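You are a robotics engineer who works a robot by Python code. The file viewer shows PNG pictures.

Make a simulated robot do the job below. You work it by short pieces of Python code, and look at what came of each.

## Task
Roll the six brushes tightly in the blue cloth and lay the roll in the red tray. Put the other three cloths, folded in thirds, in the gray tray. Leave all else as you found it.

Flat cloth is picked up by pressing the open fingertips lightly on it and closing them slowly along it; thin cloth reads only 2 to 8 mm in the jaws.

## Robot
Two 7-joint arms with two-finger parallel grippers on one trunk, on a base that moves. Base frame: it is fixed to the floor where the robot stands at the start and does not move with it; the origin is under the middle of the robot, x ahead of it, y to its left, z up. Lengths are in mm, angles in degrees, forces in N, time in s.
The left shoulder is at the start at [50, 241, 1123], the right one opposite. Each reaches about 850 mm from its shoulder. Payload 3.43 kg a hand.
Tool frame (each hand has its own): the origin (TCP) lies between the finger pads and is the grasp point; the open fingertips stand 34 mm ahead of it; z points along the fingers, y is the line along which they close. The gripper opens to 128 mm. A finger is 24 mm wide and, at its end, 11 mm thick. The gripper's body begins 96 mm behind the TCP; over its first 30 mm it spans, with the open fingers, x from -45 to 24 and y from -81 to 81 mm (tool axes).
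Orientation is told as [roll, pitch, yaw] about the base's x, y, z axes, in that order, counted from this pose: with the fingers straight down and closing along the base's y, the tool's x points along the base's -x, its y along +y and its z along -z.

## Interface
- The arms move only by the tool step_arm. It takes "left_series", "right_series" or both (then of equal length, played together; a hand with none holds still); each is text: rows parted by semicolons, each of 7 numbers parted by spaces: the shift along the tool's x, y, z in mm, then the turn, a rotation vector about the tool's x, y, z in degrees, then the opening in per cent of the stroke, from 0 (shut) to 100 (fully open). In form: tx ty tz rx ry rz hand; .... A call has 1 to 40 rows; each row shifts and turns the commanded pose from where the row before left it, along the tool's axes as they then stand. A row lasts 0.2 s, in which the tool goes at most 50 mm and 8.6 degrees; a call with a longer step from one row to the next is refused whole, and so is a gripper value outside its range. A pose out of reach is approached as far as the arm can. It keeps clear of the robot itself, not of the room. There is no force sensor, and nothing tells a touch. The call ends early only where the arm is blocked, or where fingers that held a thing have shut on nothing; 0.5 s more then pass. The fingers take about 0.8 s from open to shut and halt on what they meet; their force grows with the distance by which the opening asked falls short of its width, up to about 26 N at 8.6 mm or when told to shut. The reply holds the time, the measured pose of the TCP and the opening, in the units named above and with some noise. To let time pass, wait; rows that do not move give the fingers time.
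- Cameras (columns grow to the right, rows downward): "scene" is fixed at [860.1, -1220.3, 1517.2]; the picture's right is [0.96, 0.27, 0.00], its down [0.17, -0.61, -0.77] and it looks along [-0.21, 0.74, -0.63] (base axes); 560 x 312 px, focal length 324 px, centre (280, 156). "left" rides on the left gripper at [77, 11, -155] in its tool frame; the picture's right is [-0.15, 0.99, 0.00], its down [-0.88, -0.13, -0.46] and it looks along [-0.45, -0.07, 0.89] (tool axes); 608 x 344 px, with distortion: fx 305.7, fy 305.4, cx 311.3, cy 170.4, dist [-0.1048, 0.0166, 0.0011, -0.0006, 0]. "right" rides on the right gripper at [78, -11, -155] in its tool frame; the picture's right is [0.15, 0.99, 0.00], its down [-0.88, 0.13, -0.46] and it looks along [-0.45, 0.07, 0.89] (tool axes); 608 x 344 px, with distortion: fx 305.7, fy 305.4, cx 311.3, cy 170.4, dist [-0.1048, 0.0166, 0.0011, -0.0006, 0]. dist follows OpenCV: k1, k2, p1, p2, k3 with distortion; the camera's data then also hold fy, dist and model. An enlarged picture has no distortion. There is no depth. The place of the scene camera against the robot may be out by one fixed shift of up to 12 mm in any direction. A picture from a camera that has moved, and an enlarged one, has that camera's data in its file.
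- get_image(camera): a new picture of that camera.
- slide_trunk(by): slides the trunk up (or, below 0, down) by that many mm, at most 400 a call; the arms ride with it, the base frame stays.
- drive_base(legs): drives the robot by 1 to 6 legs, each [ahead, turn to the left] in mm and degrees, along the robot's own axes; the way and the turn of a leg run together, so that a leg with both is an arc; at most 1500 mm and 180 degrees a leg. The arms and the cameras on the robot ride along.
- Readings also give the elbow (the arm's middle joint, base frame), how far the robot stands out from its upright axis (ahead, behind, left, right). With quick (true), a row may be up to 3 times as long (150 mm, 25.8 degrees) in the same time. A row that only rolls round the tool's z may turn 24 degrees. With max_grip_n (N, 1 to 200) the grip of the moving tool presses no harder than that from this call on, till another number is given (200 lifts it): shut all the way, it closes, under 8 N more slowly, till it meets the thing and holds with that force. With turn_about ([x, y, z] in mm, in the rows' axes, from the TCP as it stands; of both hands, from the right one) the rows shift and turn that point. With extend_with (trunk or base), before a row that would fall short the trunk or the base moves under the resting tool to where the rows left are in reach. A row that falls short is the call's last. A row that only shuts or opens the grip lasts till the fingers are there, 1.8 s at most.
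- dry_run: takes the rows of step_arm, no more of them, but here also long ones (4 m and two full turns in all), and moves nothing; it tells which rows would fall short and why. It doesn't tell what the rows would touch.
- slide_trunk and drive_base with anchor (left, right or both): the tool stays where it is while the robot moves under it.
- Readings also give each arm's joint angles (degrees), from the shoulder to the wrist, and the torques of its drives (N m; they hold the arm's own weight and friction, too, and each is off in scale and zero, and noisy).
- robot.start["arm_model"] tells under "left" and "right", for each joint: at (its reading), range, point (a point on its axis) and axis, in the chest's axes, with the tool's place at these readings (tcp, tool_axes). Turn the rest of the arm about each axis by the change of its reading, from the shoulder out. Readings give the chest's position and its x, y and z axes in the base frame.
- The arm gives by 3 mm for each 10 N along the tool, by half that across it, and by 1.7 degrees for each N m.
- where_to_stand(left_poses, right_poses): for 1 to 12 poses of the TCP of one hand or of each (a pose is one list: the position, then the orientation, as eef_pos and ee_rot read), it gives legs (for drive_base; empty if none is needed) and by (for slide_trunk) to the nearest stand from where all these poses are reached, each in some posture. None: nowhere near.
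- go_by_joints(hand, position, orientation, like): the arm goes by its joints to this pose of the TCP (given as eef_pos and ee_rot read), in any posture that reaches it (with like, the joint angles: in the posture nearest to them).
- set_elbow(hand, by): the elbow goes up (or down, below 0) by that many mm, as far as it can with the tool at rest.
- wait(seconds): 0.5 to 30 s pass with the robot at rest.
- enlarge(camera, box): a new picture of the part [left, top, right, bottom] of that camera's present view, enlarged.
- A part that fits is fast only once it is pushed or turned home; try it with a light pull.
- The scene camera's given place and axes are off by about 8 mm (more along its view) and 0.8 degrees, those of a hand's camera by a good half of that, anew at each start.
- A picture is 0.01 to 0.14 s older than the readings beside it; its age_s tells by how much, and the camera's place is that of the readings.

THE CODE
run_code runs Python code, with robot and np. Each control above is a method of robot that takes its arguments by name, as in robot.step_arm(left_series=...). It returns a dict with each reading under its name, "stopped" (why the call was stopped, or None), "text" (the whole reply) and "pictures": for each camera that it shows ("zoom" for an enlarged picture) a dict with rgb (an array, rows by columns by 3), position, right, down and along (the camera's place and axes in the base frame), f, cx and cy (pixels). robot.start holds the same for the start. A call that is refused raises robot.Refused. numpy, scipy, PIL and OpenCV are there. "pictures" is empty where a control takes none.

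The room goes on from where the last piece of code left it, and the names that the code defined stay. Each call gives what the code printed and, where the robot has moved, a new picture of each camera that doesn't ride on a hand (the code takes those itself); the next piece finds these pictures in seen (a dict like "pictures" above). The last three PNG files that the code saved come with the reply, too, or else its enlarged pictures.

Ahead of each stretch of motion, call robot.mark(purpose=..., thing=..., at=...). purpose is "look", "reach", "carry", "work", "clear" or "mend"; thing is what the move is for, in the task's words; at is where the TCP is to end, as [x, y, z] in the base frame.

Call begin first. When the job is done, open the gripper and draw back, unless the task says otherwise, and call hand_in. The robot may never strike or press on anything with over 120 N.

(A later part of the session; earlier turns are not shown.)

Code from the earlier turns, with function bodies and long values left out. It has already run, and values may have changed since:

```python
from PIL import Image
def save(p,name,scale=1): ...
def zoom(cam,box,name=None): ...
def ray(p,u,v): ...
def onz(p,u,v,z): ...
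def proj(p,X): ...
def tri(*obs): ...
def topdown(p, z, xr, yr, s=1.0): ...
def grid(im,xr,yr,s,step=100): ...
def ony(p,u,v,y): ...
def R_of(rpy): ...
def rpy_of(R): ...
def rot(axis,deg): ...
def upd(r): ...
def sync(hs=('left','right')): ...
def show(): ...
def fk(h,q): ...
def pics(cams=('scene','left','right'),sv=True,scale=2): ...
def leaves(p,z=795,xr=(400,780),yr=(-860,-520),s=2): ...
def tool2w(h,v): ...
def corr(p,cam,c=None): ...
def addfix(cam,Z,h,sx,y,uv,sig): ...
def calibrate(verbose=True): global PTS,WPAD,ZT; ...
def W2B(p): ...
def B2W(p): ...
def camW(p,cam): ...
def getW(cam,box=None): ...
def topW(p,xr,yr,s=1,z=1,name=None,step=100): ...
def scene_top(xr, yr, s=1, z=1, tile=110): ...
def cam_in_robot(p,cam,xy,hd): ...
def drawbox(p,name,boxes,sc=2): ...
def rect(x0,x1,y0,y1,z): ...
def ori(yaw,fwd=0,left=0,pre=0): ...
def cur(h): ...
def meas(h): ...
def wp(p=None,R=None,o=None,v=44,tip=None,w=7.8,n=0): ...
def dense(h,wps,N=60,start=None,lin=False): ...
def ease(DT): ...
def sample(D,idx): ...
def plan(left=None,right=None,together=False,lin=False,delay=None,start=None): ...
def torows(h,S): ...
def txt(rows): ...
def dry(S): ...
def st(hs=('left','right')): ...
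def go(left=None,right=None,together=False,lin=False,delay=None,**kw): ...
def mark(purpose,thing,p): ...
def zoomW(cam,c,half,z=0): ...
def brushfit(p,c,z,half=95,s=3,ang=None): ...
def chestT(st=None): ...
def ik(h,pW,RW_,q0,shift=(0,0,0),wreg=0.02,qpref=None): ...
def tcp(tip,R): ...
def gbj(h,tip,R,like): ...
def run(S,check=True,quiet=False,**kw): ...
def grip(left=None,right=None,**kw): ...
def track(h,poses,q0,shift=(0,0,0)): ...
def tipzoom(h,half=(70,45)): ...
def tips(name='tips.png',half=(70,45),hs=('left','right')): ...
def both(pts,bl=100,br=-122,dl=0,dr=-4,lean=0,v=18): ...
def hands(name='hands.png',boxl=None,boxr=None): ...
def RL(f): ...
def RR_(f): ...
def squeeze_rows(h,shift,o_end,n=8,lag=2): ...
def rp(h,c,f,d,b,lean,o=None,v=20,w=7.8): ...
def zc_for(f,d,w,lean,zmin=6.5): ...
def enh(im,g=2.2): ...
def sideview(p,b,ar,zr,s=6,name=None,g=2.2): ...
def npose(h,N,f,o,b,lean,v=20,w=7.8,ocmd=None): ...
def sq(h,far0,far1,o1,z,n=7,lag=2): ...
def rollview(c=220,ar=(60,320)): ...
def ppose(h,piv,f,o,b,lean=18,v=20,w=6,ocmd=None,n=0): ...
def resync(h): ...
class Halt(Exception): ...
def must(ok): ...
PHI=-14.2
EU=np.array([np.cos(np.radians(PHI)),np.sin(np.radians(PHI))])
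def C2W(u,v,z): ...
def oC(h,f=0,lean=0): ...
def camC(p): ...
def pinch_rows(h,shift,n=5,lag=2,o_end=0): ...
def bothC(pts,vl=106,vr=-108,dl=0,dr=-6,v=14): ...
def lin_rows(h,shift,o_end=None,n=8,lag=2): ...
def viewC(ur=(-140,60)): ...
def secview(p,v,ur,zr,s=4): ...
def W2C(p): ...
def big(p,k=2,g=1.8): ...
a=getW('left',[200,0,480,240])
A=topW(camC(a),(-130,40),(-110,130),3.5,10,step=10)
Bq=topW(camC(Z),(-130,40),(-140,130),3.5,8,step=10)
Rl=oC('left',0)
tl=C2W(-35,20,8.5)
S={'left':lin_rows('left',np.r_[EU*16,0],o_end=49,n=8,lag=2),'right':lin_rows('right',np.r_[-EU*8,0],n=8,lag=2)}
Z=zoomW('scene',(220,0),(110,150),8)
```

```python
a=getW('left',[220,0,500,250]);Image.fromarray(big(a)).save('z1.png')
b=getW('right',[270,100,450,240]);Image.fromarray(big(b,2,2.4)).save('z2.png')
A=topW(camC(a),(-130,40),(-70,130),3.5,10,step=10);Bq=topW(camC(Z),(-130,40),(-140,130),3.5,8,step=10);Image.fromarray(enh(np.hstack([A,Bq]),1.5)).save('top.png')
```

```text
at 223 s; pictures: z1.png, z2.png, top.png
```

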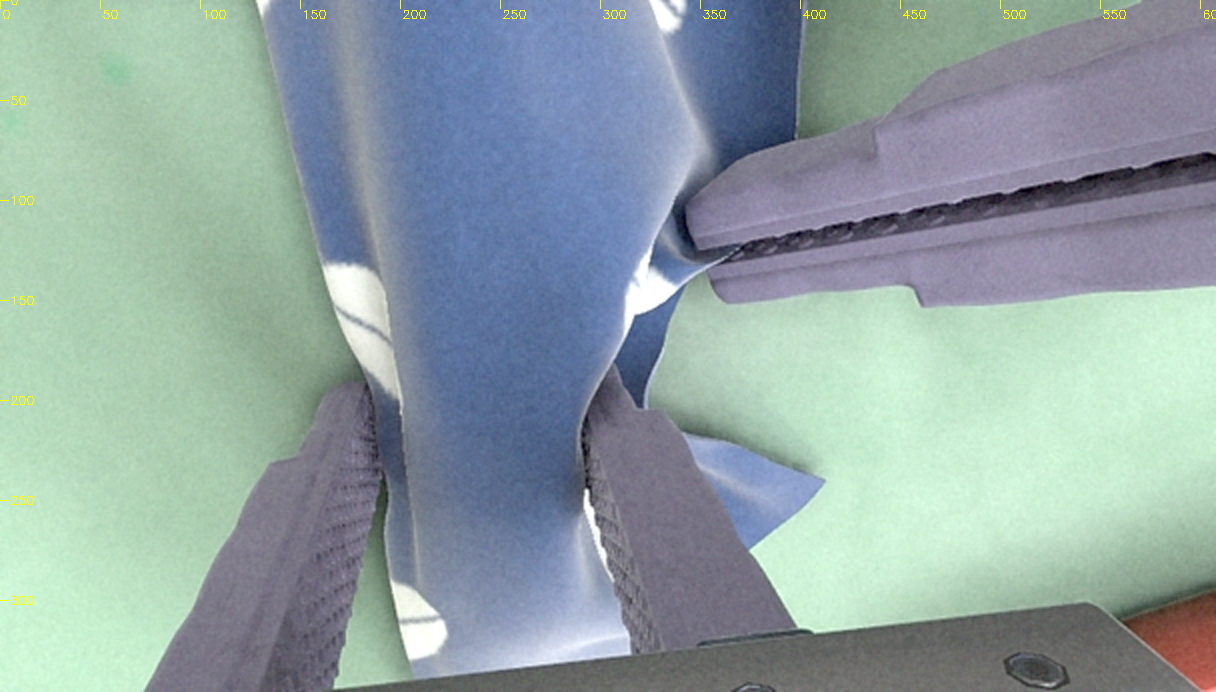

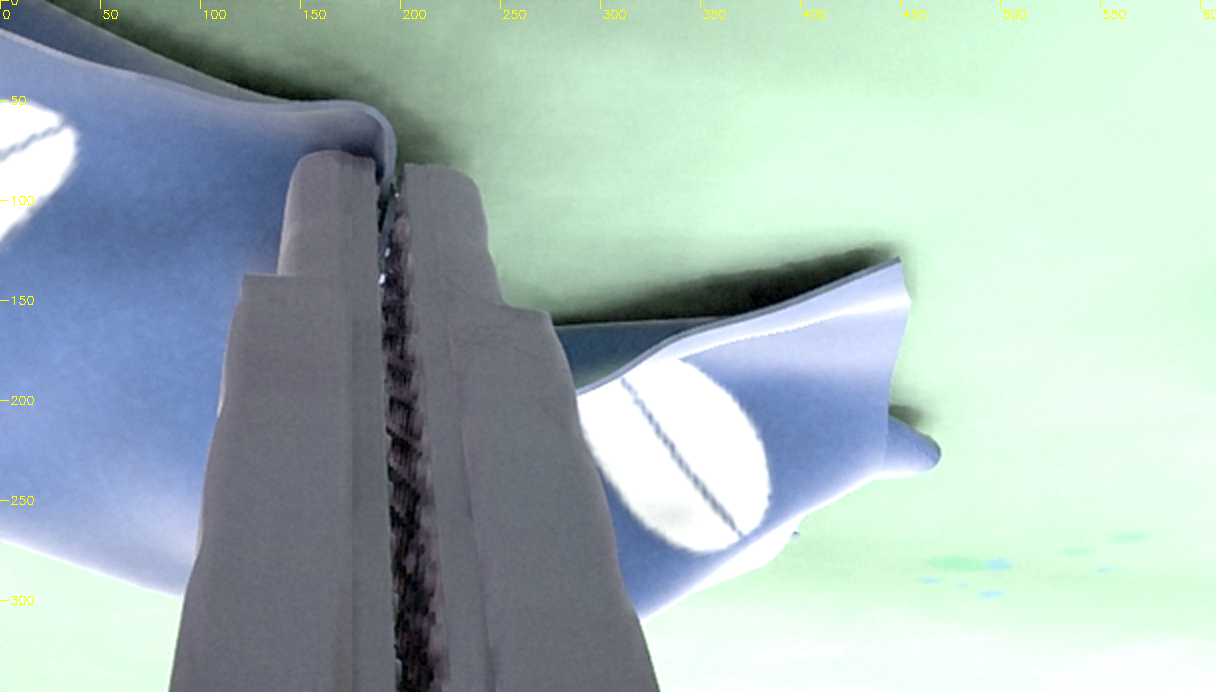

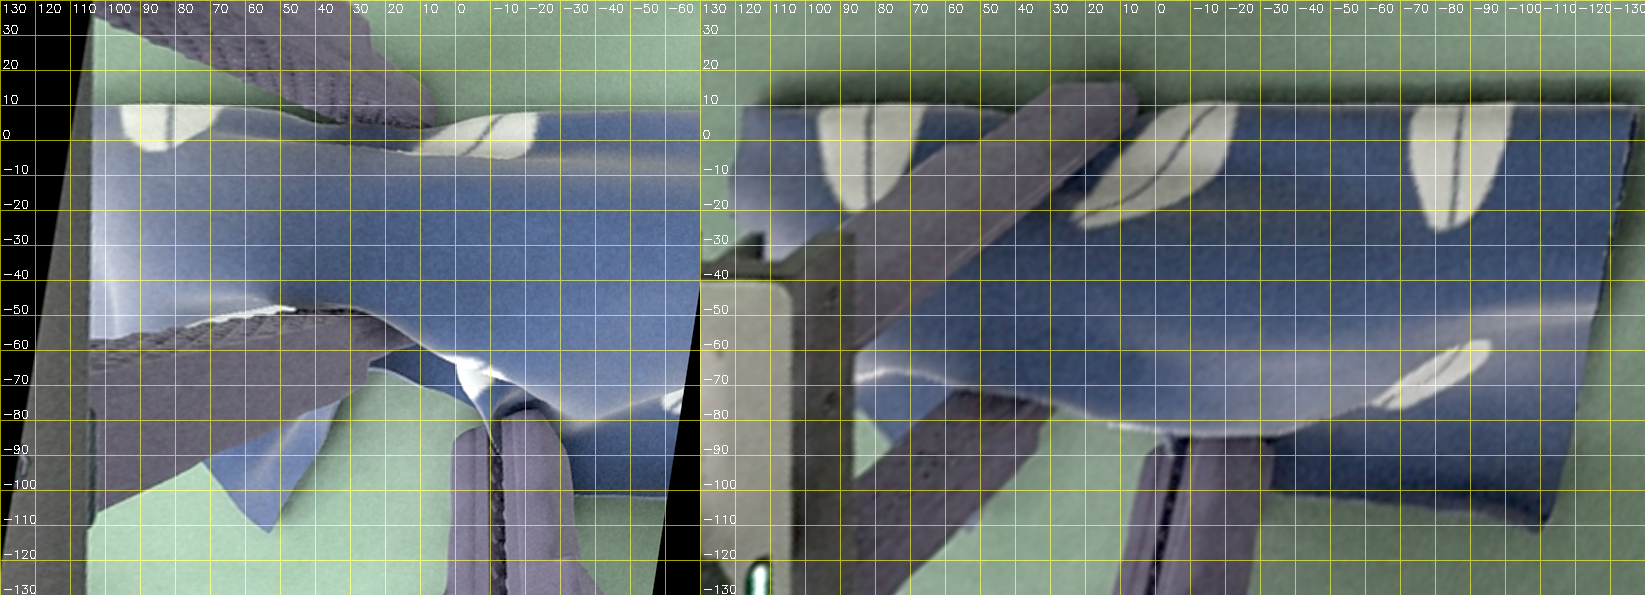

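```python
def tipC(h): 
    p,R,o=cur(h); return W2C(p+R[:,2]*34)
print(tipC('left'),tipC('right'))
tr=tipC('right')
mark('mend','roll of brushes in the blue cloth',tcp(C2W(-25,-14,60),Rl))
S=plan(left=[wp(tip=C2W(-20,20,12),R=Rl,o=60,n=2),wp(tip=C2W(-22,16,48),R=Rl,o=64,v=20),wp(tip=C2W(-25,-14,60),R=Rl,o=70,v=18)],
       right=[wp(tip=C2W(tr[0]-22,tr[1]+3,13),R=ori(0,fwd=38,pre=PHI+8),v=5)],delay={'right':3})
print(len(S['left']),dry(S))
```

```text
[-19.   20.    8.5] [-88.63191943 -17.75877048  12.6       ]
9 every row is in reach
at 223 s; pictures: scene
```

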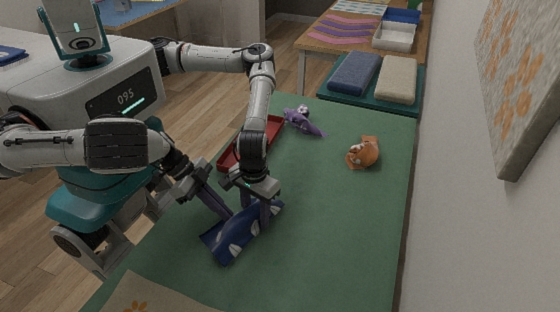

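```python
must(run(S))
def look3():
    global a,Z
    a=getW('left',[180,0,500,250]);Z=zoomW('scene',(220,0),(110,150),8)
    A=topW(camC(a),(-140,40),(-110,130),3.5,10,step=10);Bq=topW(camC(Z),(-140,40),(-140,130),3.5,8,step=10);Image.fromarray(enh(np.hstack([A,Bq]),1.5)).save('top.png')
    Image.fromarray(enh(Z['rgb'],1.4)).resize((1120,624),Image.LANCZOS).save('z1.png')
    hands()
look3()
```

```text
left tip [242.8 -15.   58.5] err [-1.6 -0.8 -1.5] rerr 0.5 open 69.6 q [99, 10, -102, 88, -80, 81, -28] t 224.6
right tip [162.3   5.4  13.6] err [ 1.2 -0.4  0.6] rerr 0.3 open 2.6 q [105, -10, -119, 123, -120, 86, -35] t 224.6
at 225 s; pictures: scene, top.png, z1.png, hands.png
```

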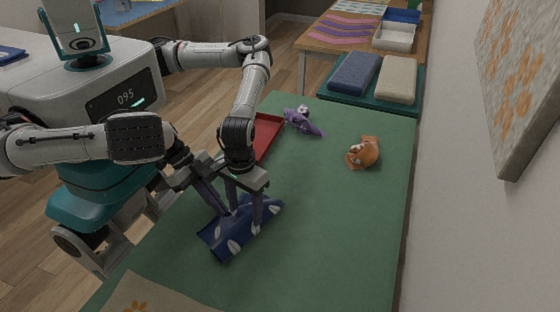

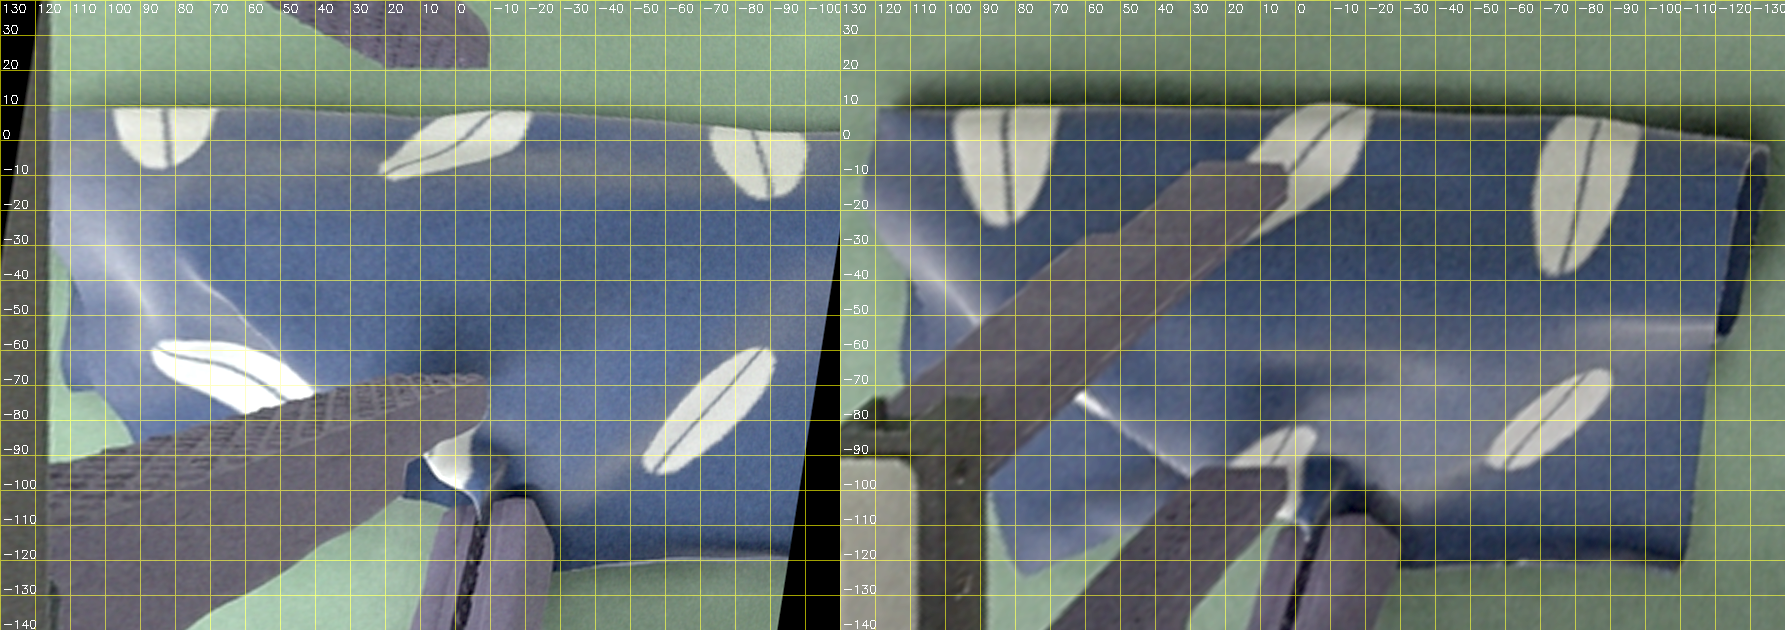

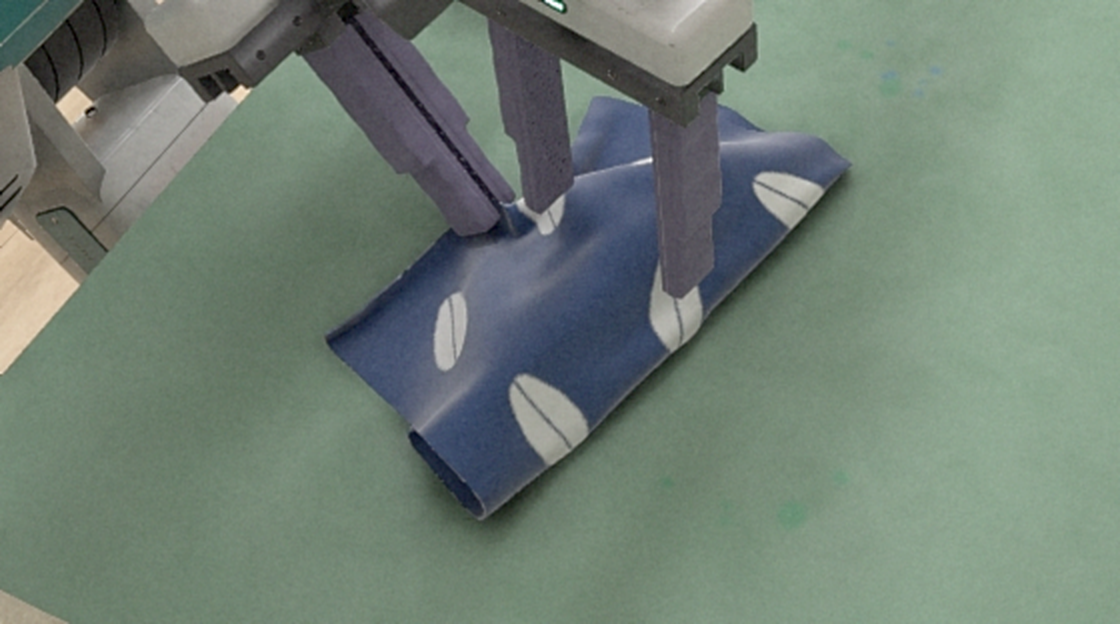

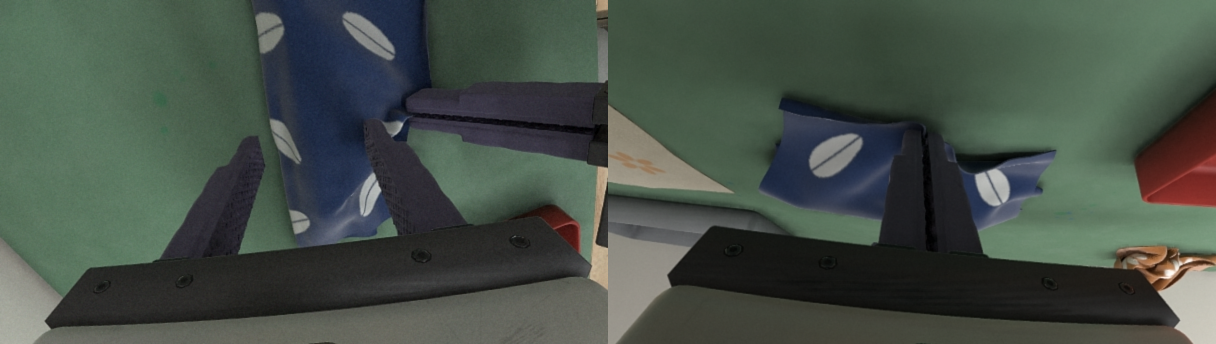

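```python
tr=tipC('right')
tl=C2W(-21,-11,9.5)
mark('reach','roll of brushes in the blue cloth',tcp(tl,Rl))
S=plan(left=[wp(tip=C2W(-21,-11,44),R=Rl,o=70,v=10),wp(tip=tl,R=Rl,o=70,v=8)],right=[wp(tip=C2W(tr[0]+5,tr[1],13),v=1.2)],delay={'right':3})
print(len(S['left']))
must(run(S));look3()
```

```text
9
left tip [247.6 -12.6   7.9] err [-1.4 -0.3 -1.6] rerr 0.4 open 69.6 q [94, 9, -105, 86, -85, 77, -28] t 226.7
right tip [167.3   4.   13.7] err [ 1.4 -0.8  0.7] rerr 0.3 open 2.6 q [105, -9, -119, 123, -120, 85, -36] t 226.7
at 227 s; pictures: scene, top.png, z1.png, hands.png
```

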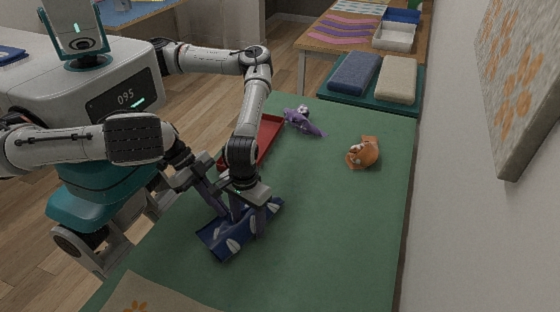

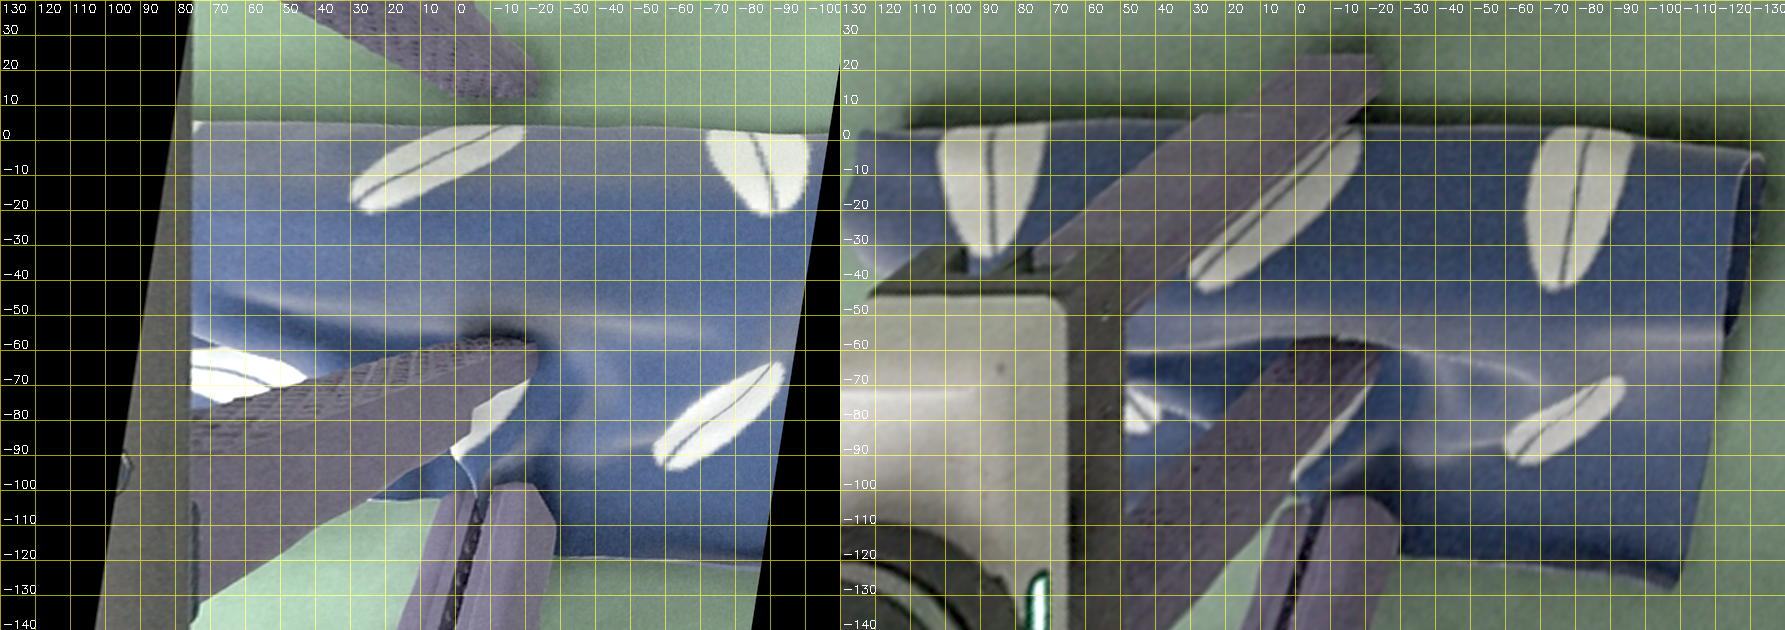

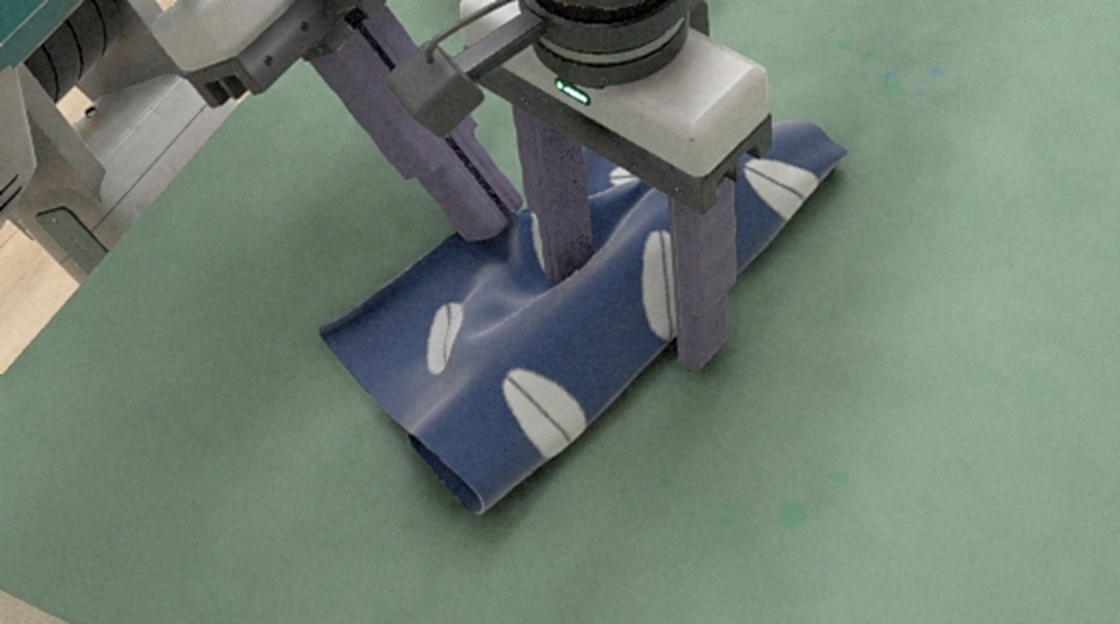

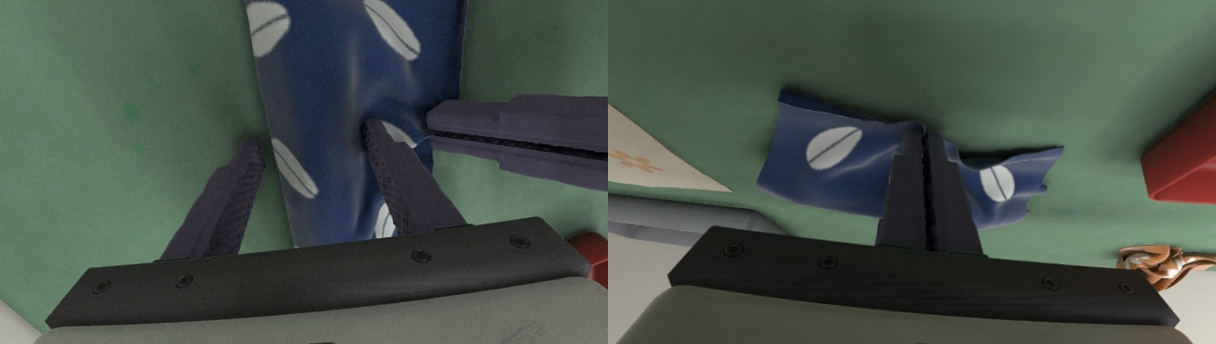

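```python
mark('work','roll of brushes in the blue cloth',cur('left')[0])
S={'left':lin_rows('left',np.r_[EU*0,-1.2],o_end=42,n=7,lag=1)}
must(run(S));look3()
```

```text
left tip [246.7 -12.7   7.3] err [-2.  -0.4 -1. ] rerr 0.6 open 47.7 q [94, 9, -105, 86, -84, 77, -29] t 228.8
at 229 s; pictures: scene, top.png, z1.png, hands.png
```

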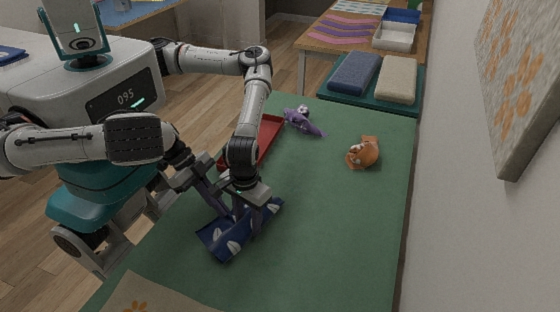

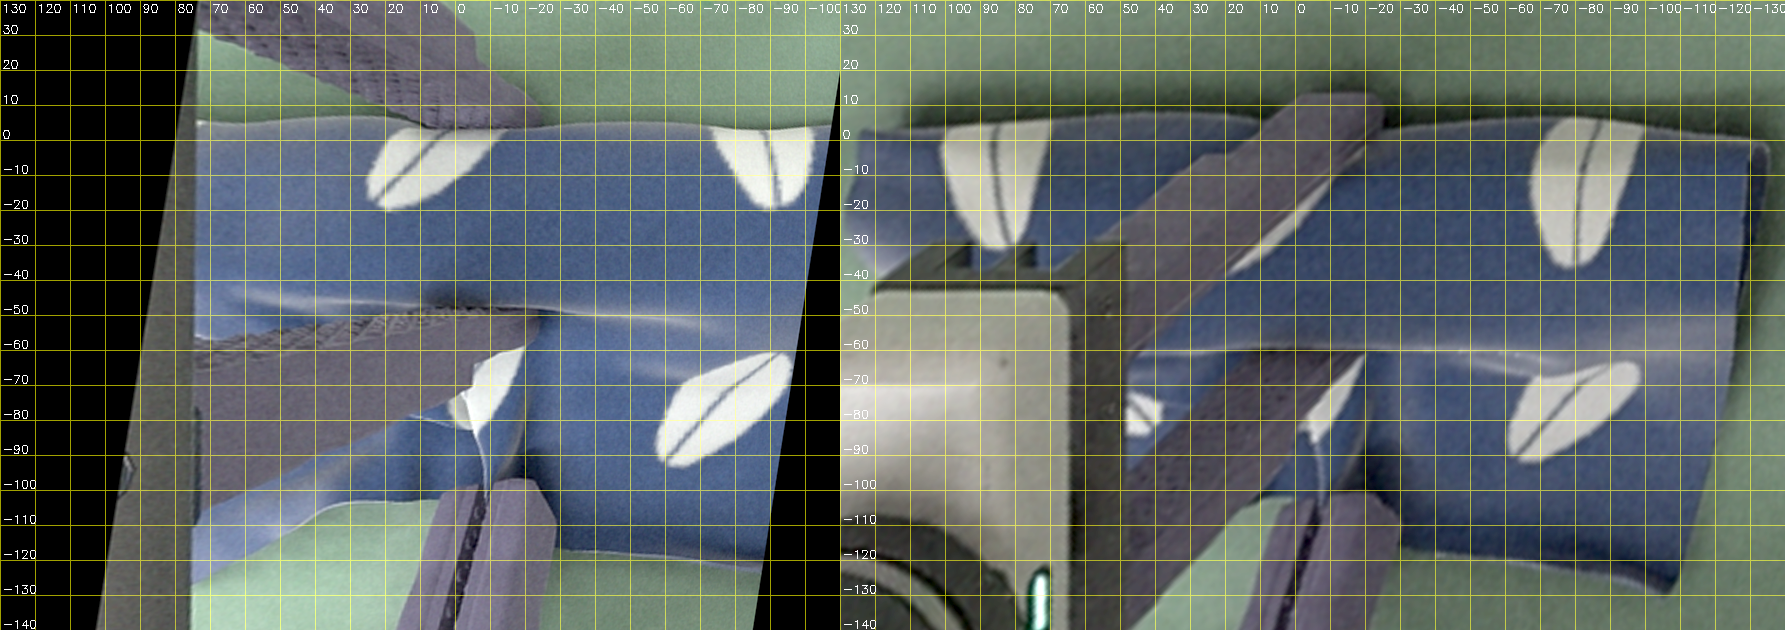

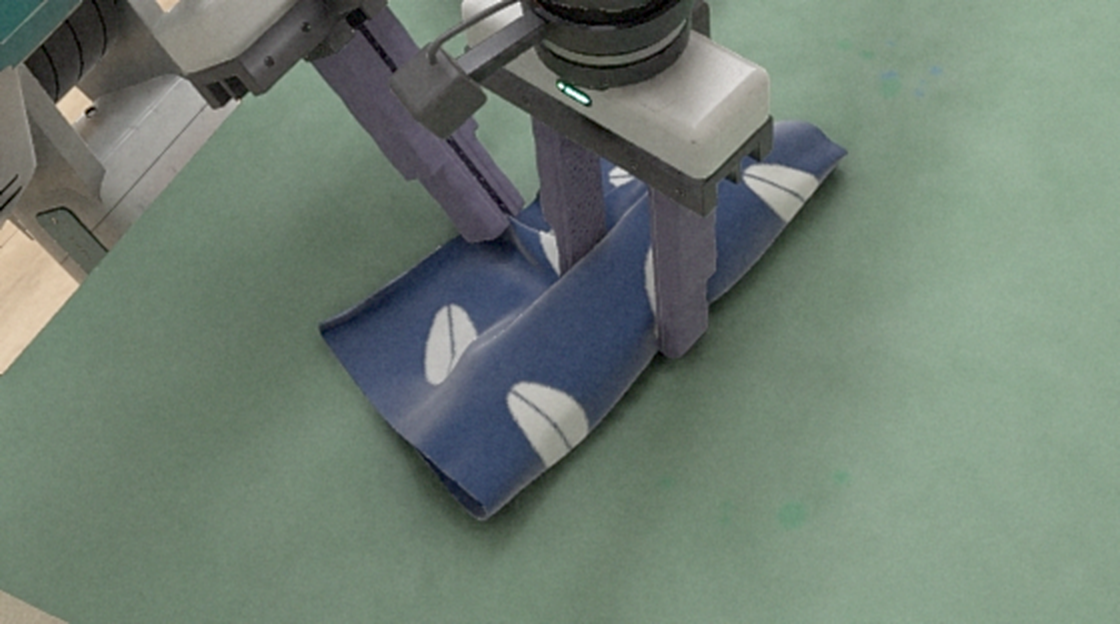

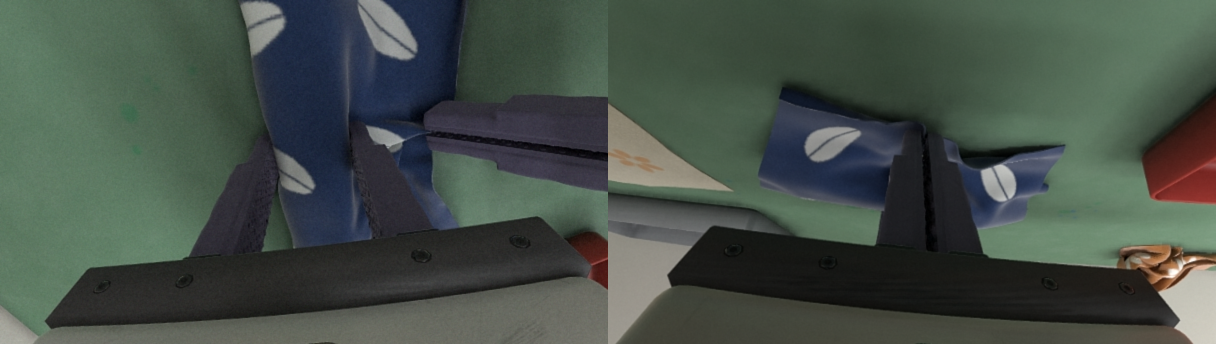

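```python
must(grip(left=0)); st(['right'])
_=hands();_=tips()
```

```text
left tip [246.6 -13.    7.2] err [-2.1 -0.5 -1.1] rerr 0.4 open 47.4 q [94, 9, -105, 86, -84, 77, -29] t 229.9
right tip [168.2   3.7  13.5] err [ 2.2 -1.   0.5] rerr 0.3 open 2.6 q [105, -9, -119, 123, -120, 85, -36] t 229.9
at 230 s; pictures: scene, hands.png, tips.png
```

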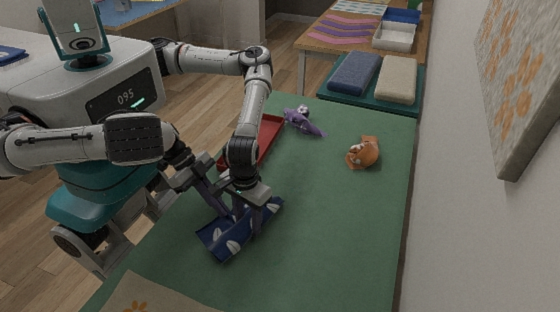

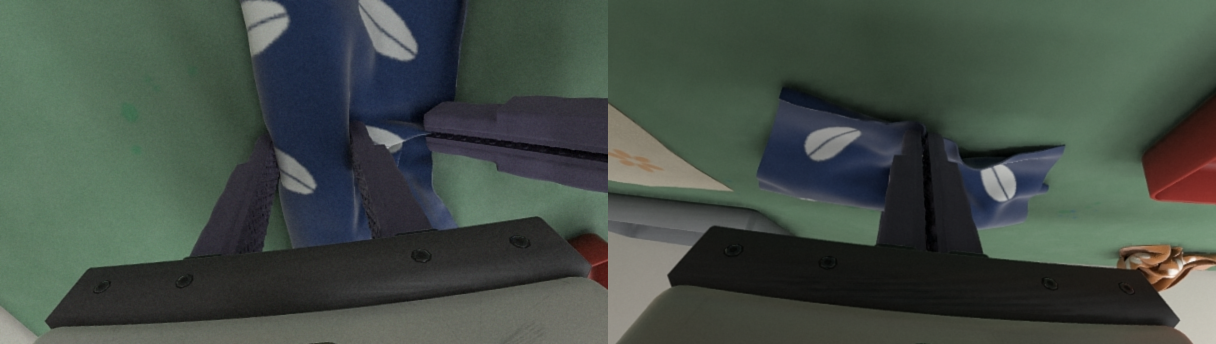

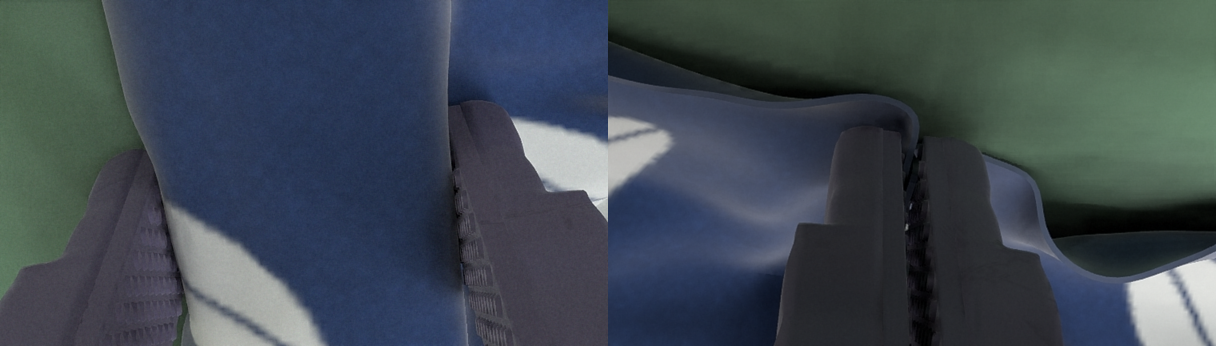

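```python
pr,Rr,_=cur('right'); tr=pr+Rr[:,2]*34
pl,Rl,_=cur('left'); tl=pl+Rl[:,2]*34
S1=plan(right=[wp(tip=tr,R=Rr,o=22,n=3),wp(tip=tr+[-2,-4,24],R=ori(0,fwd=35,pre=-6),o=26,v=14),wp(tip=[160,-110,70],R=ori(0,fwd=24,pre=-5),o=26,v=42),wp(tip=[150,-250,110],R=ori(0,fwd=10,pre=0),o=26,v=44)])
print(dry(S1))
mark('clear','free edge of the blue cloth',S1['right'][-1][0])
must(run(S1))
mark('carry','roll of brushes in the blue cloth',pl+[0,0,45])
must(go(left=[wp(tip=tl+[-4,3,45],R=Rl,o=0,v=12)]))
_=hands()
Z=zoomW('scene',(220,0),(110,150),30);Image.fromarray(enh(Z['rgb'],1.4)).resize((1120,624),Image.LANCZOS).save('z1.png')
zr=zoomW('right',(220,-10),(90,140),35);Image.fromarray(big(zr)).save('z2.png')
```

```text
every row is in reach
right tip [ 151.9 -250.2  111.3] err [ 2.  -0.1  1.3] rerr 0.2 open 25.4 q [126, 64, -118, 136, -85, 79, -111] t 233.8
left tip [244.   -9.4  51.1] err [-1.   0.1 -2.2] rerr 0.1 open 31.8 q [98, 11, -102, 89, -82, 80, -28] t 235.1
at 237 s; pictures: scene, hands.png, z1.png, z2.png
```

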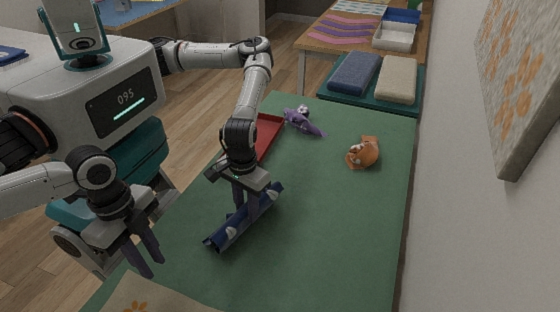

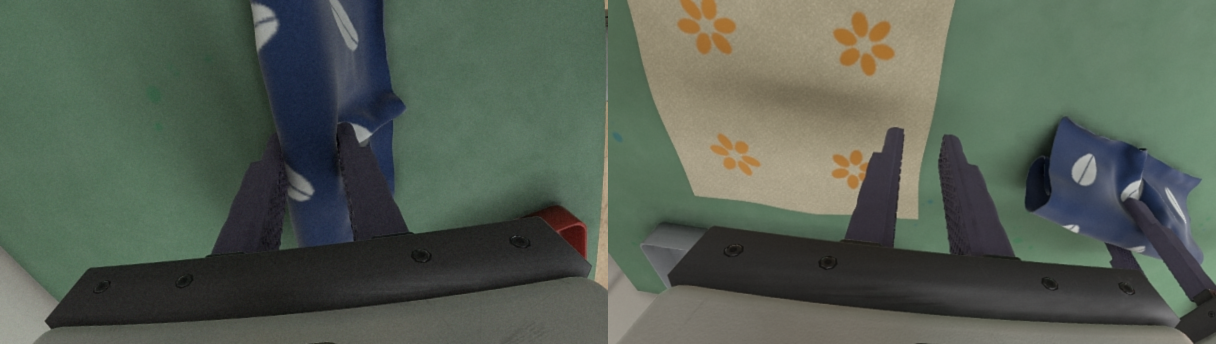

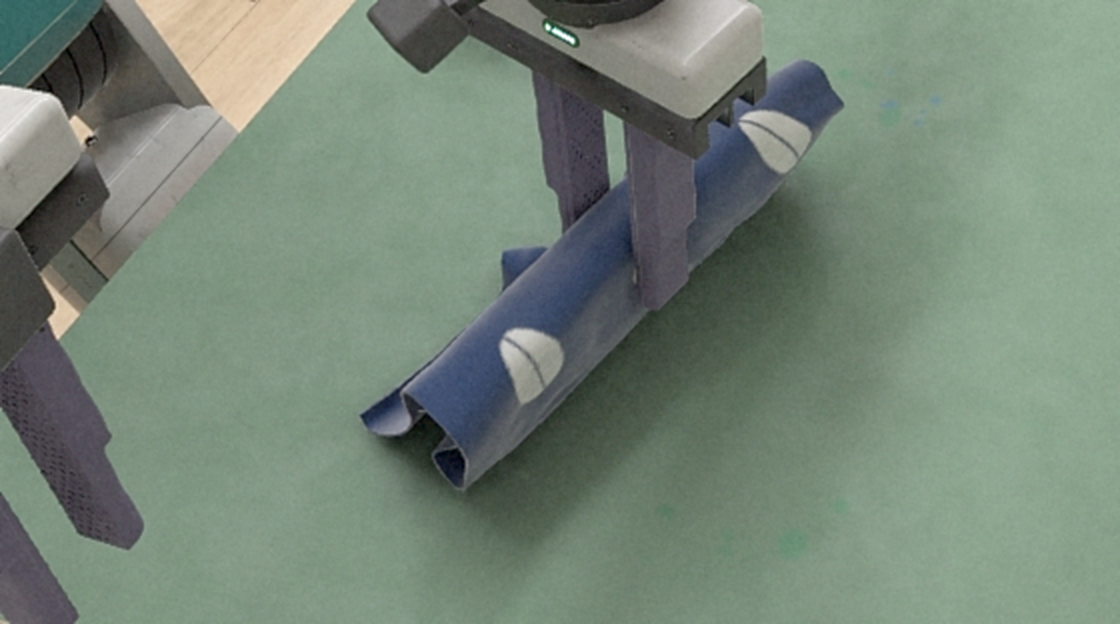

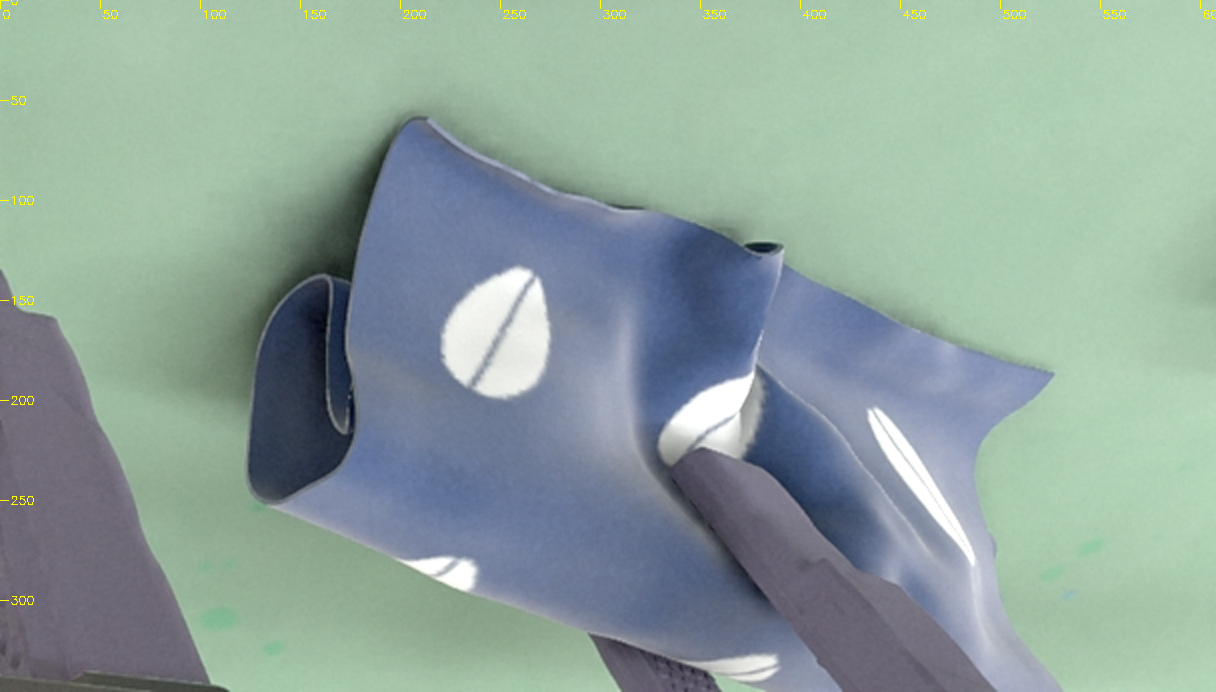

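```python
e=C2W(-35,-130,45)
zr2=zoomW('right',e[:2],(45,25),40); zs2=zoomW('scene',e[:2],(50,40),40)
Image.fromarray(big(zr2,2,2.6)).save('z1.png');Image.fromarray(big(zs2,2,2.6)).save('z2.png')
print(camC(zr2)['position'],camC(zs2)['position'])
zl=getW('left',[200,0,440,250]);Image.fromarray(big(zl,2,1.8)).save('z3.png')
```

```text
[-160.52007611 -306.96462225  287.92424387] [ 363.48575822 -417.58055297  721.25122595]
at 237 s; pictures: z1.png, z2.png, z3.png
```

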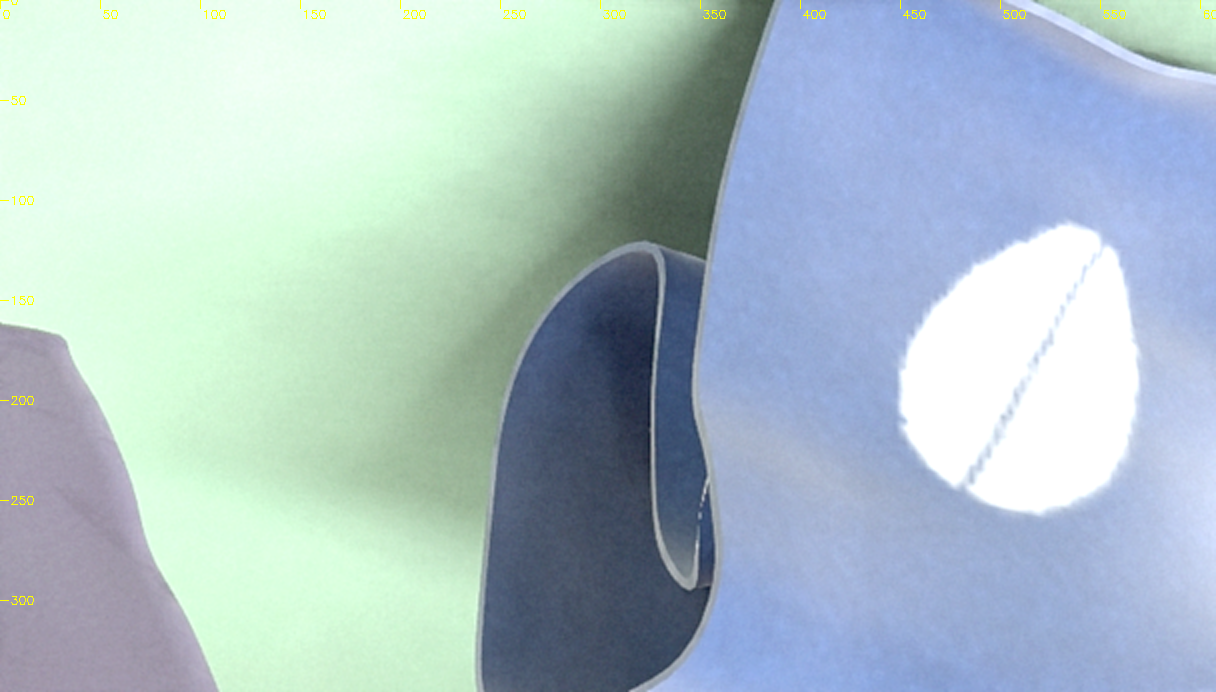

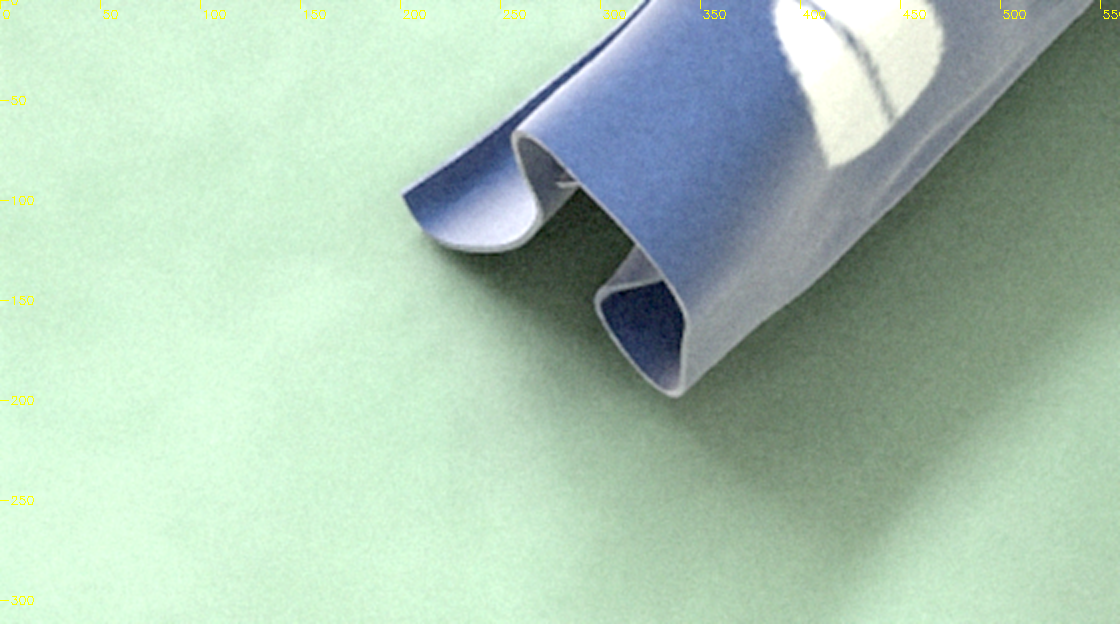

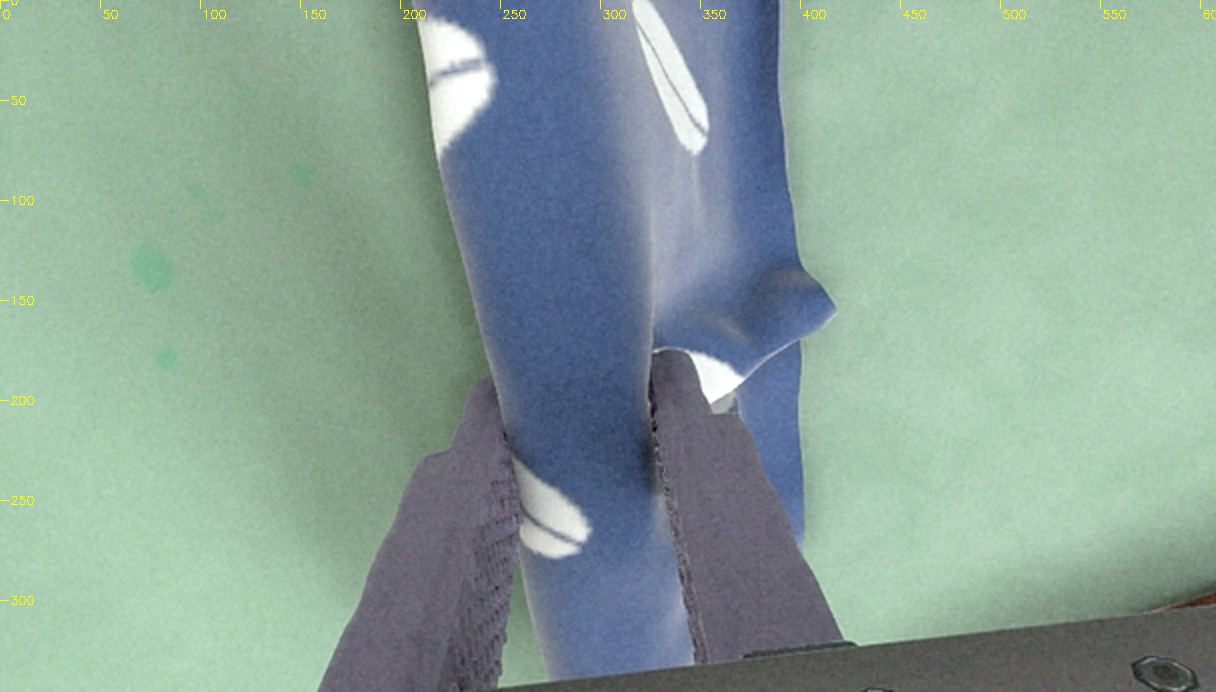

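```python
def onv(p,u,v,vv):
    o,d=ray(p,u,v); t=(vv-o[1])/d[1]; return o+t*d
Rr_,Ss_=camC(zr2),camC(zs2); R0_=camC(zr)
print('tail corner',tri((R0_,213,60),(Ss_,201,97)))
for vv in(-128,-134):
    print(vv)
    print(' scene',[tuple(onv(Ss_,*q,vv)[[0,2]].round(0)) for q in [(201,97),(215,118),(245,125),(268,110),(258,68),(290,93),(320,125),(343,160),(339,197),(315,180),(298,150),(332,140),(278,92)]])
    print(' right',[tuple(onv(R0_,*q,vv)[[0,2]].round(0)) for q in [(213,60),(190,100),(175,170),(177,222),(155,243),(132,251),(124,230),(128,170),(160,138),(165,150),(165,205),(172,216),(177,195)]])
```

```text
tail corner (array([ -89.5, -118.9,   10.4]), [0.3, 0.3])
-128
 scene [(np.float64(-76.0), np.float64(31.0)), (np.float64(-71.0), np.float64(24.0)), (np.float64(-56.0), np.float64(33.0)), (np.float64(-42.0), np.float64(53.0)), (np.float64(-43.0), np.float64(74.0)), (np.float64(-29.0), np.float64(72.0)), (np.float64(-18.0), np.float64(66.0)), (np.float64(-10.0), np.float64(54.0)), (np.float64(-15.0), np.float64(30.0)), (np.float64(-25.0), np.float64(30.0)), (np.float64(-31.0), np.float64(41.0)), (np.float64(-13.0), np.float64(62.0)), (np.float64(-35.0), np.float64(68.0))]
 right [(np.float64(-93.0), np.float64(24.0)), (np.float64(-73.0), np.float64(30.0)), (np.float64(-47.0), np.float64(56.0)), (np.float64(-35.0), np.float64(80.0)), (np.float64(-20.0), np.float64(79.0)), (np.float64(-5.0), np.float64(71.0)), (np.float64(-5.0), np.float64(56.0)), (np.float64(-23.0), np.float64(26.0)), (np.float64(-49.0), np.float64(30.0)), (np.float64(-48.0), np.float64(40.0)), (np.float64(-34.0), np.float64(67.0)), (np.float64(-35.0), np.float64(75.0)), (np.float64(-42.0), np.float64(68.0))]
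-134
 scene [(np.float64(-67.0), np.float64(46.0)), (np.float64(-62.0), np.float64(39.0)), (np.float64(-47.0), np.float64(48.0)), (np.float64(-34.0), np.float64(67.0)), (np.float64(-34.0), np.float64(87.0)), (np.float64(-21.0), np.float64(86.0)), (np.float64(-10.0), np.float64(79.0)), (np.float64(-2.0), np.float64(68.0)), (np.float64(-7.0), np.float64(44.0)), (np.float64(-17.0), np.float64(44.0)), (np.float64(-23.0), np.float64(55.0)), (np.float64(-5.0), np.float64(75.0)), (np.float64(-27.0), np.float64(81.0))]
 right [(np.float64(-95.0), np.float64(33.0)), (np.float64(-76.0), np.float64(39.0)), (np.float64(-51.0), np.float64(63.0)), (np.float64(-40.0), np.float64(87.0)), (np.float64(-24.0), np.float64(86.0)), (np.float64(-10.0), np.float64(78.0)), (np.float64(-10.0), np.float64(63.0)), (np.float64(-27.0), np.float64(34.0)), (np.float64(-52.0), np.float64(39.0)), (np.float64(-52.0), np.float64(48.0)), (np.float64(-38.0), np.float64(74.0)), (np.float64(-39.0), np.float64(82.0)), (np.float64(-46.0), np.float64(76.0))]
at 237 s; pictures: none, as the robot has not moved
```

```python
Rt=ori(90,pre=2.3)
mark('carry','roll of brushes in the blue cloth',tcp([100,312,30],Rt))
S=plan(left=[wp(tip=[248,50,76],R=ori(90,pre=-9),o=0,v=26),wp(tip=[244,240,78],R=Rt,o=0,v=36),wp(tip=[222,310,70],R=Rt,o=0,v=28)])
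print(len(S['left']))
must(run(S))
a,b=hands()
Z=zoomW('scene',(160,320),(130,190),30);Image.fromarray(enh(Z['rgb'],1.4)).resize((1120,624),Image.LANCZOS).save('z1.png')
topW(a,(0,300),(150,520),3,36,name='top.png',step=20);
```

```text
12
left tip [221.1 310.1  68.5] err [-0.9  0.  -1.5] rerr 0.2 open 31.8 q [106, 65, -107, 110, -85, 85, -43] t 239.3
at 240 s; pictures: scene, hands.png, z1.png, top.png
```

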